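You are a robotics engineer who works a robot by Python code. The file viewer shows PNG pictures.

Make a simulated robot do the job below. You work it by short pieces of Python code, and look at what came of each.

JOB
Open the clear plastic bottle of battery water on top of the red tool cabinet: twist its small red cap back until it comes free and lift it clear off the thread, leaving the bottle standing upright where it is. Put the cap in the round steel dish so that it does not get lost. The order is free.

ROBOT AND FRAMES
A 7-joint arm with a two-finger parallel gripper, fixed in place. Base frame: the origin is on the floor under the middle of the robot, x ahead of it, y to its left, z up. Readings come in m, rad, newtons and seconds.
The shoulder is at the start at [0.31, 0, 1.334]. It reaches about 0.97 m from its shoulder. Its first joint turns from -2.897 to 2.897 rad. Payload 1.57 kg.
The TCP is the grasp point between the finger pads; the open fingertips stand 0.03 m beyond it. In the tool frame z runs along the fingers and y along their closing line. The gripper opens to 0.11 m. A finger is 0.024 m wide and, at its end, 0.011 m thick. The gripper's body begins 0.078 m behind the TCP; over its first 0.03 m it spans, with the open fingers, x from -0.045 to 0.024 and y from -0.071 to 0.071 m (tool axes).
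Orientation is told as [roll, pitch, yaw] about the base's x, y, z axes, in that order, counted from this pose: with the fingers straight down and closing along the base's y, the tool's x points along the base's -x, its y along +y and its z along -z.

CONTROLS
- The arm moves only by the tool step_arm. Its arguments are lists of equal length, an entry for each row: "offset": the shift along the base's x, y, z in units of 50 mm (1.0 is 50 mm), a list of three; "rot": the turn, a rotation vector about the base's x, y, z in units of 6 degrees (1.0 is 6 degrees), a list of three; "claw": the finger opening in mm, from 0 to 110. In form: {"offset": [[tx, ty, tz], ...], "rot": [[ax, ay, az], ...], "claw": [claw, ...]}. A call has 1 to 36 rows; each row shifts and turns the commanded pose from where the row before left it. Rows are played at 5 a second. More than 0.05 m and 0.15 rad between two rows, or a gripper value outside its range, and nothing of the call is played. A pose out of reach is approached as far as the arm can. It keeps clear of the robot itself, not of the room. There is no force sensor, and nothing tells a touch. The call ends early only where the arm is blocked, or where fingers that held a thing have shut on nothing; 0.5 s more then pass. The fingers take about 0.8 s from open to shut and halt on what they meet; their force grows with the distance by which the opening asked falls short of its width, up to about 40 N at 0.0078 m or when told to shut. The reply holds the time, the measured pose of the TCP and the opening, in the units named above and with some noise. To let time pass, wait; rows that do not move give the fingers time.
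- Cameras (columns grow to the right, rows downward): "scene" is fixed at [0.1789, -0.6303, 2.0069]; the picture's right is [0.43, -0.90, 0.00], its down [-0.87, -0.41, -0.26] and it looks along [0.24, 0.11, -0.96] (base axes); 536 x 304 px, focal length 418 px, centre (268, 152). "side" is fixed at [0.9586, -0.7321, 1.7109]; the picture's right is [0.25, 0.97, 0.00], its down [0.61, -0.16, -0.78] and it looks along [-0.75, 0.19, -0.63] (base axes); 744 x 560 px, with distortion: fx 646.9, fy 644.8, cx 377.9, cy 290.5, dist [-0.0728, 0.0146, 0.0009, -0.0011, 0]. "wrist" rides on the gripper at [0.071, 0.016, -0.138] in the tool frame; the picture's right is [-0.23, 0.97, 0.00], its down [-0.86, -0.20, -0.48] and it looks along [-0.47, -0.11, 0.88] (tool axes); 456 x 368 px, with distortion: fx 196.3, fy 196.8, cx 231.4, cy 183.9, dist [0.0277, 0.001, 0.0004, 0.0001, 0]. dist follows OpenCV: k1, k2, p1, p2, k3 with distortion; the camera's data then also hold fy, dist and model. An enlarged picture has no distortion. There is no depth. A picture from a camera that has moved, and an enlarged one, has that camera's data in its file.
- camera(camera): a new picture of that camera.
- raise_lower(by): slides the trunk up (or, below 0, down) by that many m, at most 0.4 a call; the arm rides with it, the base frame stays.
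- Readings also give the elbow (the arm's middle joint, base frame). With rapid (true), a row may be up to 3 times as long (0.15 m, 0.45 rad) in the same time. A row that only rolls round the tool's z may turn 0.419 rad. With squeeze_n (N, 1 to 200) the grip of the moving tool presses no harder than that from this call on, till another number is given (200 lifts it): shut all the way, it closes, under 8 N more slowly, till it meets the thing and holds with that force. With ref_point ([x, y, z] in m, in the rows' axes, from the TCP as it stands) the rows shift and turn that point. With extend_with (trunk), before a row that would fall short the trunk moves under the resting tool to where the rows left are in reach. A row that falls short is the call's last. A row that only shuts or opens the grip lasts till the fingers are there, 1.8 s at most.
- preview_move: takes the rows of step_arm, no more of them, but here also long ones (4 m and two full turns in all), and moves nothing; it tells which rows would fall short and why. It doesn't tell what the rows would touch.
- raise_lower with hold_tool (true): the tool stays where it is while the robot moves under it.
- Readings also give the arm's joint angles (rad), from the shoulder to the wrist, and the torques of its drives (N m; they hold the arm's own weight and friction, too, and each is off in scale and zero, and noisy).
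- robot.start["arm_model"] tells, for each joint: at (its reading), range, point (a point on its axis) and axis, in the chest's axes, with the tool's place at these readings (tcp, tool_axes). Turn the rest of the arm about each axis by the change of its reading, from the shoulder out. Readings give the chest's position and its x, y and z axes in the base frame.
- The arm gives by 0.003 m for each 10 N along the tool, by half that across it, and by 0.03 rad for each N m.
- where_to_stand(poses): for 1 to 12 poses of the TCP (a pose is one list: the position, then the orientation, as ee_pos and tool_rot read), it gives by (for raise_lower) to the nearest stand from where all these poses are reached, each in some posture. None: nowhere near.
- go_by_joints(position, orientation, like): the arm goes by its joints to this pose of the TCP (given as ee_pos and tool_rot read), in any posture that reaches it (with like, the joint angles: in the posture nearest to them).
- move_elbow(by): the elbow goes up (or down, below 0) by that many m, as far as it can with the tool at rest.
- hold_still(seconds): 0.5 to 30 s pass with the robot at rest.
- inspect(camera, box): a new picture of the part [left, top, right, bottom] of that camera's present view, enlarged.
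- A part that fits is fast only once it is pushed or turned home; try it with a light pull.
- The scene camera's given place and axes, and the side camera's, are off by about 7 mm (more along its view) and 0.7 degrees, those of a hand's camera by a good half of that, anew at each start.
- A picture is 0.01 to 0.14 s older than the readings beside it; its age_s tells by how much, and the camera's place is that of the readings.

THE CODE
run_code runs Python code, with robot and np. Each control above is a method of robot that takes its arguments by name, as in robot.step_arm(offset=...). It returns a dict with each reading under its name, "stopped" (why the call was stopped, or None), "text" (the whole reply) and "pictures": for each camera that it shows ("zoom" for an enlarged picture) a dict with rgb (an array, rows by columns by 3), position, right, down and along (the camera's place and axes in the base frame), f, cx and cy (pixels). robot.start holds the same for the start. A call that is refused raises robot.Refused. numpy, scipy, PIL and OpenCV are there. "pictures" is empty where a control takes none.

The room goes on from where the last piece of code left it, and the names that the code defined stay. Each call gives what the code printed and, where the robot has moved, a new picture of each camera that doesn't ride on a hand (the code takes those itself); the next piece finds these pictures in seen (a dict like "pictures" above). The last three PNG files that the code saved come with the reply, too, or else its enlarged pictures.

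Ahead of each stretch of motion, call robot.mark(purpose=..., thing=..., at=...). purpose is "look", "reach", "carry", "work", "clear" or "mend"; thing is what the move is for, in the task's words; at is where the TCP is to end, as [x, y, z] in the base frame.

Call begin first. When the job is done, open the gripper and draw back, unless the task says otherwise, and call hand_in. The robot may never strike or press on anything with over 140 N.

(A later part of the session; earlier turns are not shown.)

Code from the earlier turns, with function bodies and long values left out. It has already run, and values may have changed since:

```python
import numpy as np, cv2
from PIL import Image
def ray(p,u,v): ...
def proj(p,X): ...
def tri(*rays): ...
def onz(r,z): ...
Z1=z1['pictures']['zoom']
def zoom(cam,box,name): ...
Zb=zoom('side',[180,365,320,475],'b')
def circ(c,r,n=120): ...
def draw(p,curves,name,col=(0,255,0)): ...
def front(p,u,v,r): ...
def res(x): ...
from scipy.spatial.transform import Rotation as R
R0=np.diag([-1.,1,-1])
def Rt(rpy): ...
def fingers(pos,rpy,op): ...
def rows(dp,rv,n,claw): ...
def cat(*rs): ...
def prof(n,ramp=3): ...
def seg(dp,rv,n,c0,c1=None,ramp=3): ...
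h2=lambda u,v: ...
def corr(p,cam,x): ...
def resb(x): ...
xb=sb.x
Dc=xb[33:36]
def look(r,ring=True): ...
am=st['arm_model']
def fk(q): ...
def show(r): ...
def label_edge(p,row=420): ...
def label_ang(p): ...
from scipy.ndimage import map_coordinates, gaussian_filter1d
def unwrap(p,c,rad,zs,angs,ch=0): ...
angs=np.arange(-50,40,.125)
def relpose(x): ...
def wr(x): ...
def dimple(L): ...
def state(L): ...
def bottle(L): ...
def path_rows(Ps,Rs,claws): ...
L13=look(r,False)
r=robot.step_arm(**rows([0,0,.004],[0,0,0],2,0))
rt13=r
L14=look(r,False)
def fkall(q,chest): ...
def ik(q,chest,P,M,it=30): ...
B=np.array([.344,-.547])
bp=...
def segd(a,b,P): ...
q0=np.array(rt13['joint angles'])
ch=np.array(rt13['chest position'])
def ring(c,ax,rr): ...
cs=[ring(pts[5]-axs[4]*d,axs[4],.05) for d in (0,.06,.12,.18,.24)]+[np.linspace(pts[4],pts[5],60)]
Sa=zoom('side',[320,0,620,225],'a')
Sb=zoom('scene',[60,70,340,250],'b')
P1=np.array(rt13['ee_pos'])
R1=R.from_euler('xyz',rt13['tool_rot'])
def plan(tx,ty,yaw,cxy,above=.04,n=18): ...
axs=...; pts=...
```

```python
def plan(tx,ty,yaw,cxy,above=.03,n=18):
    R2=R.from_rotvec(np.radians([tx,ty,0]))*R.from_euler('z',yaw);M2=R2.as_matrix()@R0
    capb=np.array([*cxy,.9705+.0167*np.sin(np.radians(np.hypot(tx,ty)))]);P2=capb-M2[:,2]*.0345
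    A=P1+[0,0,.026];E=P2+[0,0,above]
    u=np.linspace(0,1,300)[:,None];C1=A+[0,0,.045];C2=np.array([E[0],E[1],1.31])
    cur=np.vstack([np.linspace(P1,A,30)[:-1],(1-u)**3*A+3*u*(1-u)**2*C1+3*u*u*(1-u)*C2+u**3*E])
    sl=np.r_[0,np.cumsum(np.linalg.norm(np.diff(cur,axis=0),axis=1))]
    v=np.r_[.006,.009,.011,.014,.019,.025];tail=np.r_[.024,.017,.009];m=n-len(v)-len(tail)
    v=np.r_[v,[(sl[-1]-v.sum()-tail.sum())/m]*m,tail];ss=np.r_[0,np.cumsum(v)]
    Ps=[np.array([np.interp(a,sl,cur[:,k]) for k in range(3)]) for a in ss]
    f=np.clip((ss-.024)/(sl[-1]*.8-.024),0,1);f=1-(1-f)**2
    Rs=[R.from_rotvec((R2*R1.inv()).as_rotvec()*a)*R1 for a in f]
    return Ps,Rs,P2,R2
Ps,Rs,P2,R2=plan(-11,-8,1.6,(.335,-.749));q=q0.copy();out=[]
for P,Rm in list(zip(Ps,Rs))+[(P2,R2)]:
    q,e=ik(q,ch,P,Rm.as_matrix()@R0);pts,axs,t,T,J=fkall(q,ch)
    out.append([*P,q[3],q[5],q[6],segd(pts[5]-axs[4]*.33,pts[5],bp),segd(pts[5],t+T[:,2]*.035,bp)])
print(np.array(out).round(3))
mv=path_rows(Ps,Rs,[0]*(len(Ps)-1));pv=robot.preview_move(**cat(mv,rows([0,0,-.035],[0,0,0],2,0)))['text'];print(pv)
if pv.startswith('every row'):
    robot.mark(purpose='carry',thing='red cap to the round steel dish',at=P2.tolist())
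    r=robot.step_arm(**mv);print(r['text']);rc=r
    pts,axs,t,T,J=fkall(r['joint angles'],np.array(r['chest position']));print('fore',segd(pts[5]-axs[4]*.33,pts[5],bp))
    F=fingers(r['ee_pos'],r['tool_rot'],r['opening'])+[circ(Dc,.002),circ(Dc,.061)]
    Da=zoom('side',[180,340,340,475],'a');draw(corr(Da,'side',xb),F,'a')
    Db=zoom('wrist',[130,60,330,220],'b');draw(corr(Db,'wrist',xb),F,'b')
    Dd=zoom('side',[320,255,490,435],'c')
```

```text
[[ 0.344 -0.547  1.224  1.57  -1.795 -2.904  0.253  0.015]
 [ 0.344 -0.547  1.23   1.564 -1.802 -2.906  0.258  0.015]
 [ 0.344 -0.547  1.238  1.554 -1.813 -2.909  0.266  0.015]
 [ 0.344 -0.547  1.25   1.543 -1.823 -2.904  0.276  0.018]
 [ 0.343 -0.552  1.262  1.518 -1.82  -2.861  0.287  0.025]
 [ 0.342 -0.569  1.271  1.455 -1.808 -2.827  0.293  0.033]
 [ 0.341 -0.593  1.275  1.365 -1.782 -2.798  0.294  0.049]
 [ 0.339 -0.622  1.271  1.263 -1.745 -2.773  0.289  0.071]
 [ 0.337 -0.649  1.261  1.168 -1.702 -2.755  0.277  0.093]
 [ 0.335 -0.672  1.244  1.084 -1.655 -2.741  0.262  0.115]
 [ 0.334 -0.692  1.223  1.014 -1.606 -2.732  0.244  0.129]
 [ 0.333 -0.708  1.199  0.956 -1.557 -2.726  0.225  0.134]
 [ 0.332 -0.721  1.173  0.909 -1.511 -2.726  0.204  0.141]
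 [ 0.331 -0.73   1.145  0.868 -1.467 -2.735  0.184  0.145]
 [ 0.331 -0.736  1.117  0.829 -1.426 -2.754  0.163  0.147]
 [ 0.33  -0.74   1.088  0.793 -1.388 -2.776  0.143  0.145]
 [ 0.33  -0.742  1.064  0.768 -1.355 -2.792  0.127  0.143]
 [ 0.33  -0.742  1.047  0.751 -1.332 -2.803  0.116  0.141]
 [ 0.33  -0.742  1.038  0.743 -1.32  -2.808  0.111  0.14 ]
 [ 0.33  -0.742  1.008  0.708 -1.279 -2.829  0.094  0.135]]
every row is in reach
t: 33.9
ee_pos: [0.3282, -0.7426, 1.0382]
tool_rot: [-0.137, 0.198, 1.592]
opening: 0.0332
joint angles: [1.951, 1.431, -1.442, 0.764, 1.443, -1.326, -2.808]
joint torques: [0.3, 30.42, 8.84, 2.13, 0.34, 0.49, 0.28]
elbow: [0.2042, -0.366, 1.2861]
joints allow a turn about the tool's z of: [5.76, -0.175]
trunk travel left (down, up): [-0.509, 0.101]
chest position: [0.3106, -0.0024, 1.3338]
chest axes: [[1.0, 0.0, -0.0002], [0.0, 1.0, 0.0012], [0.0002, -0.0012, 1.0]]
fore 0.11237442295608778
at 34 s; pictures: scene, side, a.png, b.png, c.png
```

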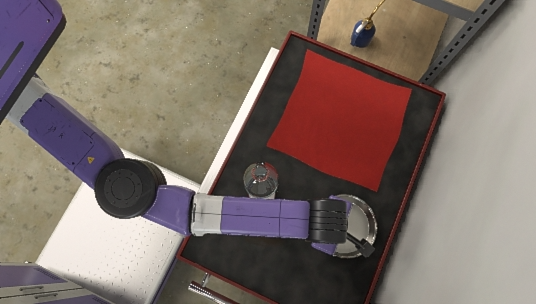

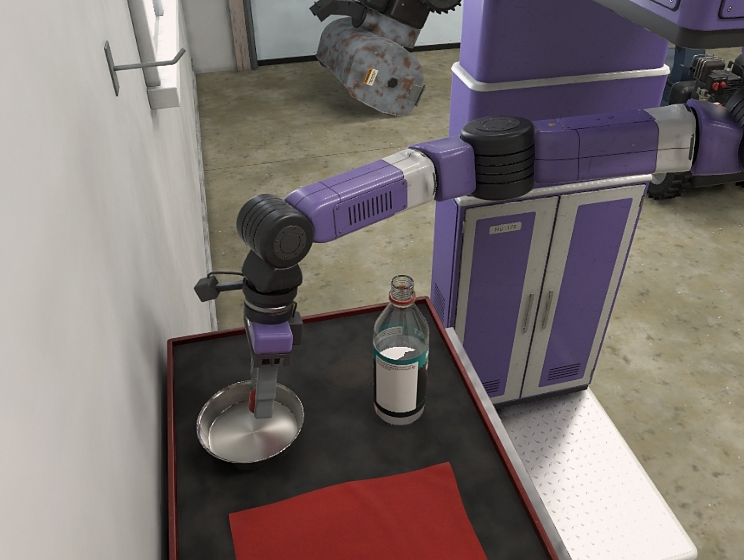

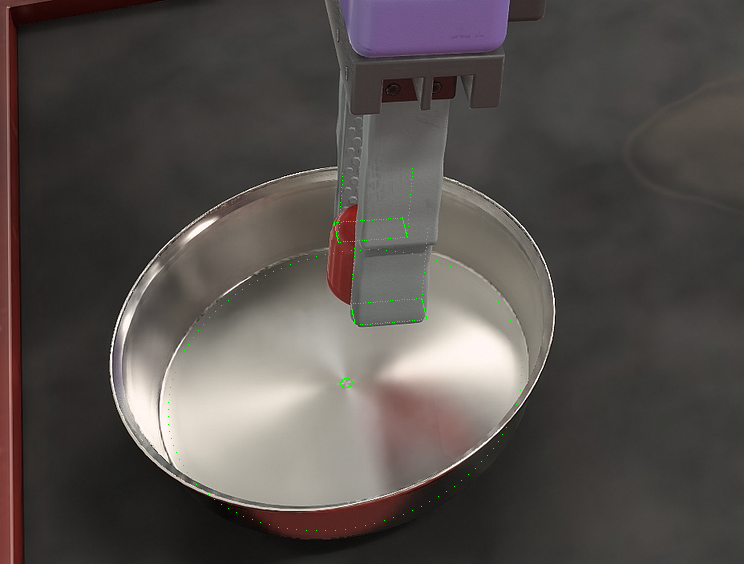

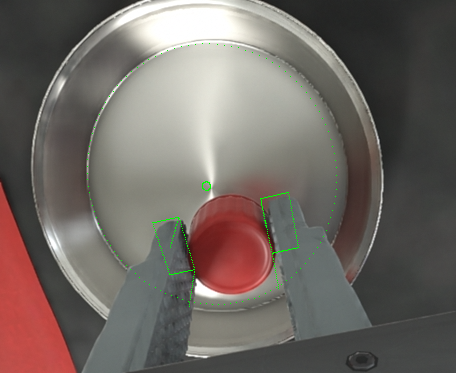

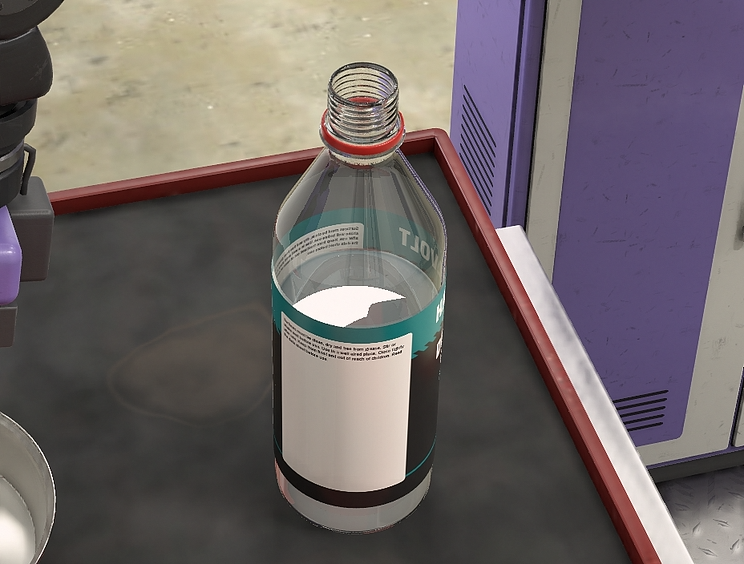

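```python
D2,e=tri(ray(corr(Db,'wrist',xb),212,188),ray(corr(Zb,'side',xb),390,342));print(D2,e)
zf=float(np.clip((D2[2]+Dc[2])/2,.967,.974))
dz=(P2[2]+zf-.9705)-rc['ee_pos'][2];print(zf,dz)
r=robot.step_arm(**seg([.002,-.001,dz],[0,0,0],5,0,ramp=2));show(r);rd=r
pts,axs,t,T,J=fkall(r['joint angles'],np.array(r['chest position']));print('fore',segd(pts[5]-axs[4]*.33,pts[5],bp),J[2])
Da=zoom('side',[200,380,310,470],'a');Db=zoom('wrist',[160,90,300,210],'b')
```

```text
[ 0.3444 -0.7652  0.9683] [np.float64(0.0009647097543420248), np.float64(0.0009647097543420781)]
0.9694051446447505 -0.03133511917402454
35.3 None [0.3318, -0.742, 1.0085] [-0.134, 0.2, 1.591] 0.0332 fk [ 0.3317 -0.7425  1.0087] tau [-0.54, 27.07, 7.86, 1.52, 0.33, 0.32, 0.24] q7 -2.826
fore 0.09334457404587333 [-0.0001  0.687   0.2755  0.0834  0.0146  0.0558 -0.    ]
at 35 s; pictures: scene, side, a.png, b.png
```

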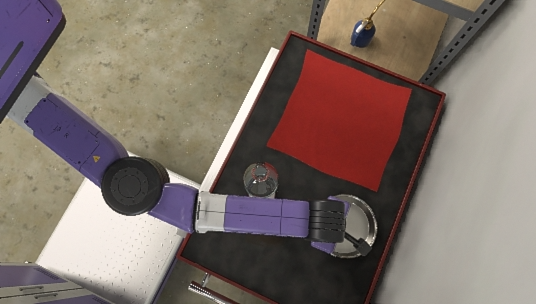

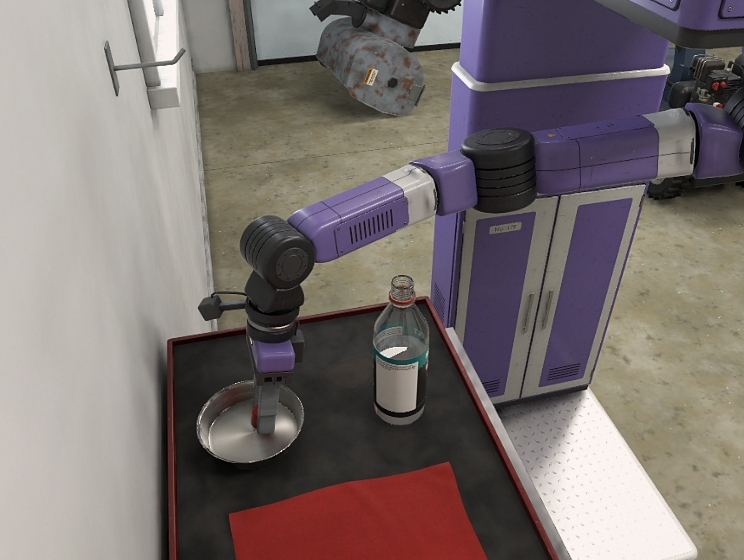

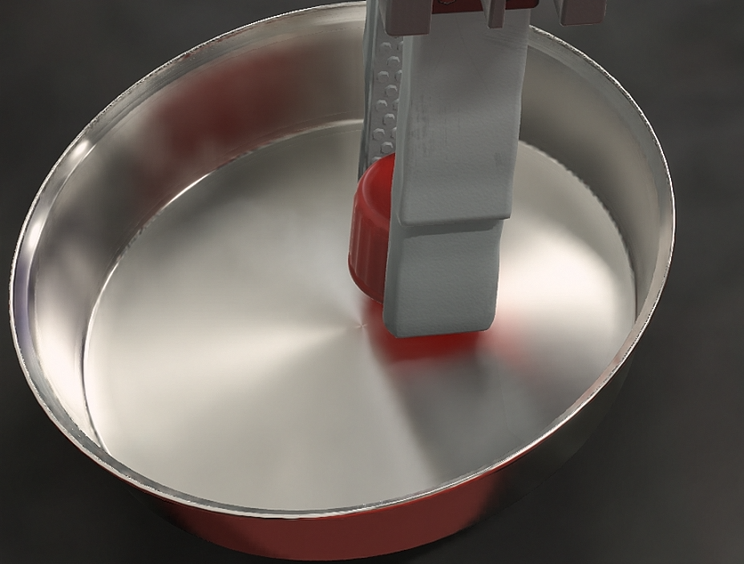

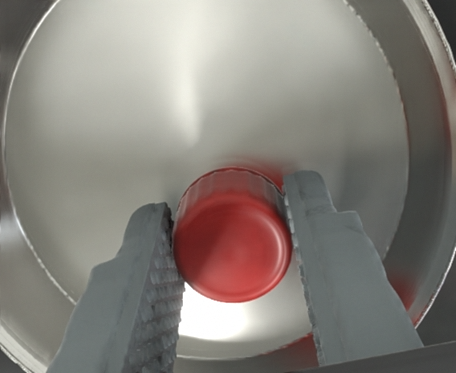

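```python
up=seg([-.01,.02,.21],[0,0,0],8,48,ramp=3);up['claw']=[48,48,58,75,95,110,110,110]
mv=cat(dict(offset=[[0,0,0]],rot=[[0,0,0]],claw=[48]),up)
pv=robot.preview_move(**mv)['text'];print(pv)
if pv.startswith('every row'):
    robot.mark(purpose='clear',thing='red cap in the round steel dish',at=(np.array(rd['ee_pos'])+[-.01,.02,.21]).tolist())
    r=robot.step_arm(**mv);print(r['text'])
    Ea=zoom('side',[180,365,320,475],'a');Eb=zoom('wrist',[130,20,330,200],'b');Ec=zoom('side',[320,255,490,435],'c')
    p=corr(Ec,'side',xb)
    for pp,c in ((corr(Z1,'side',xb),[.344,-.5484]),(p,[.344,-.547])):
        u=unwrap(pp,c,.0388,np.linspace(1.06,1.04,30),angs);h=gaussian_filter1d(u[:,:,1].mean(0),3);print('label',angs[np.argmin(np.diff(h))])
```

```text
every row is in reach
t: 38.1
ee_pos: [0.3218, -0.7221, 1.2165]
tool_rot: [-0.136, 0.2, 1.59]
opening: 0.1095
joint angles: [2.014, 1.67, -1.361, 0.878, 1.557, -1.557, -2.731]
joint torques: [0.32, 28.47, 9.12, 1.29, 0.12, 0.52, 0.28]
elbow: [0.1807, -0.3578, 1.3797]
joints allow a turn about the tool's z of: [5.76, -0.175]
trunk travel left (down, up): [-0.509, 0.101]
chest position: [0.3106, -0.0004, 1.333]
chest axes: [[1.0, 0.0, -0.0001], [0.0, 1.0, 0.0011], [0.0001, -0.0011, 1.0]]
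label -4.125
label 21.25
at 38 s; pictures: scene, side, a.png, b.png, c.png
```

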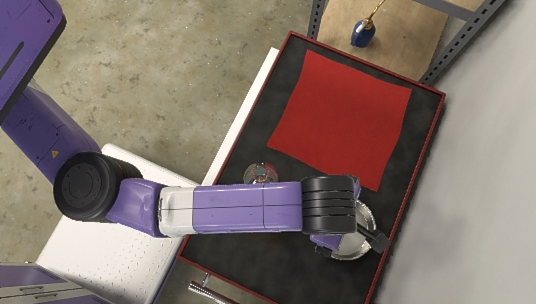

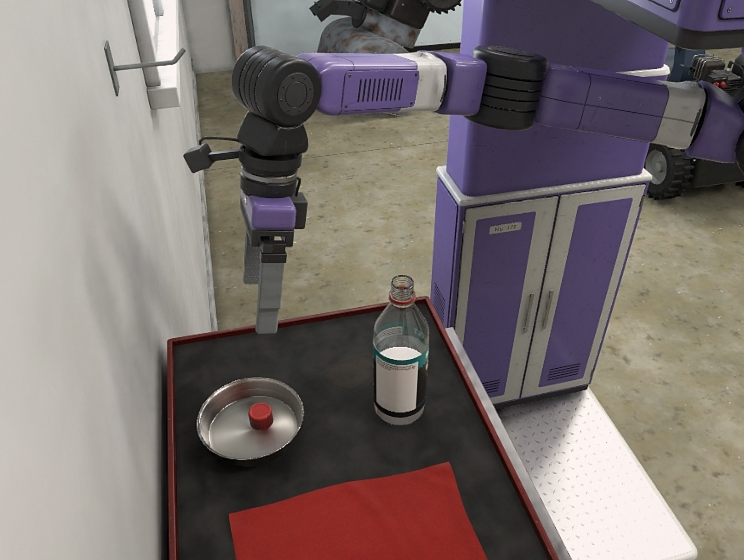

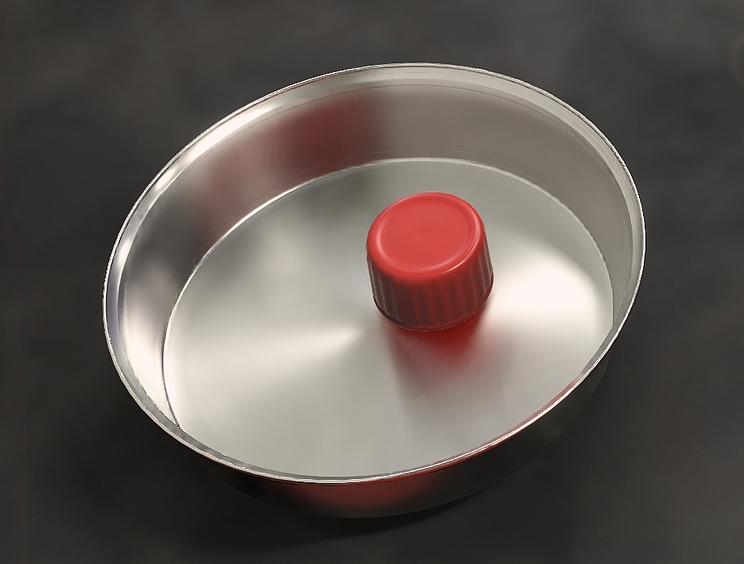

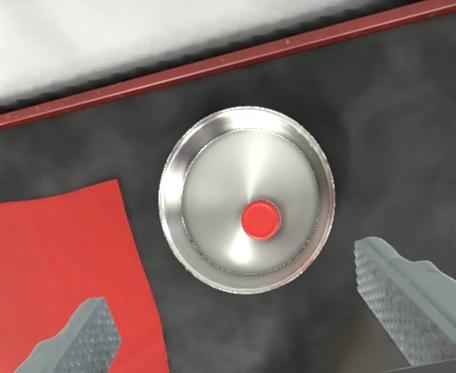

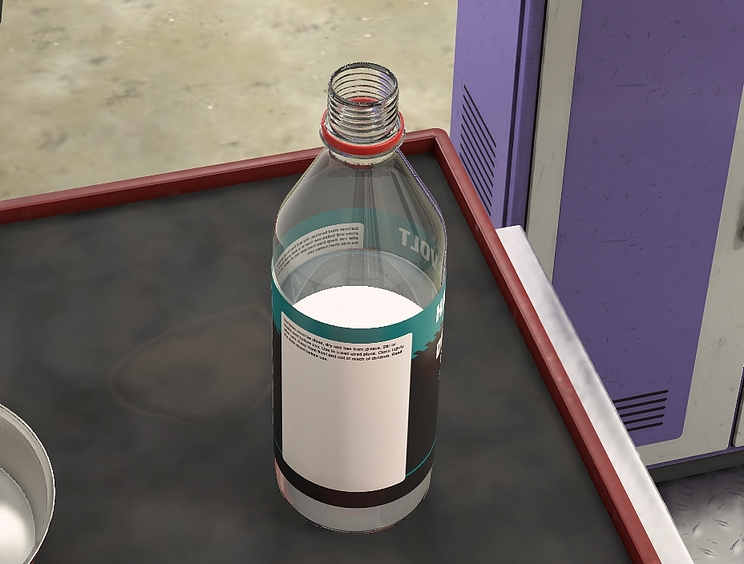

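Request:
hand_in()

```text
Handed in.
```

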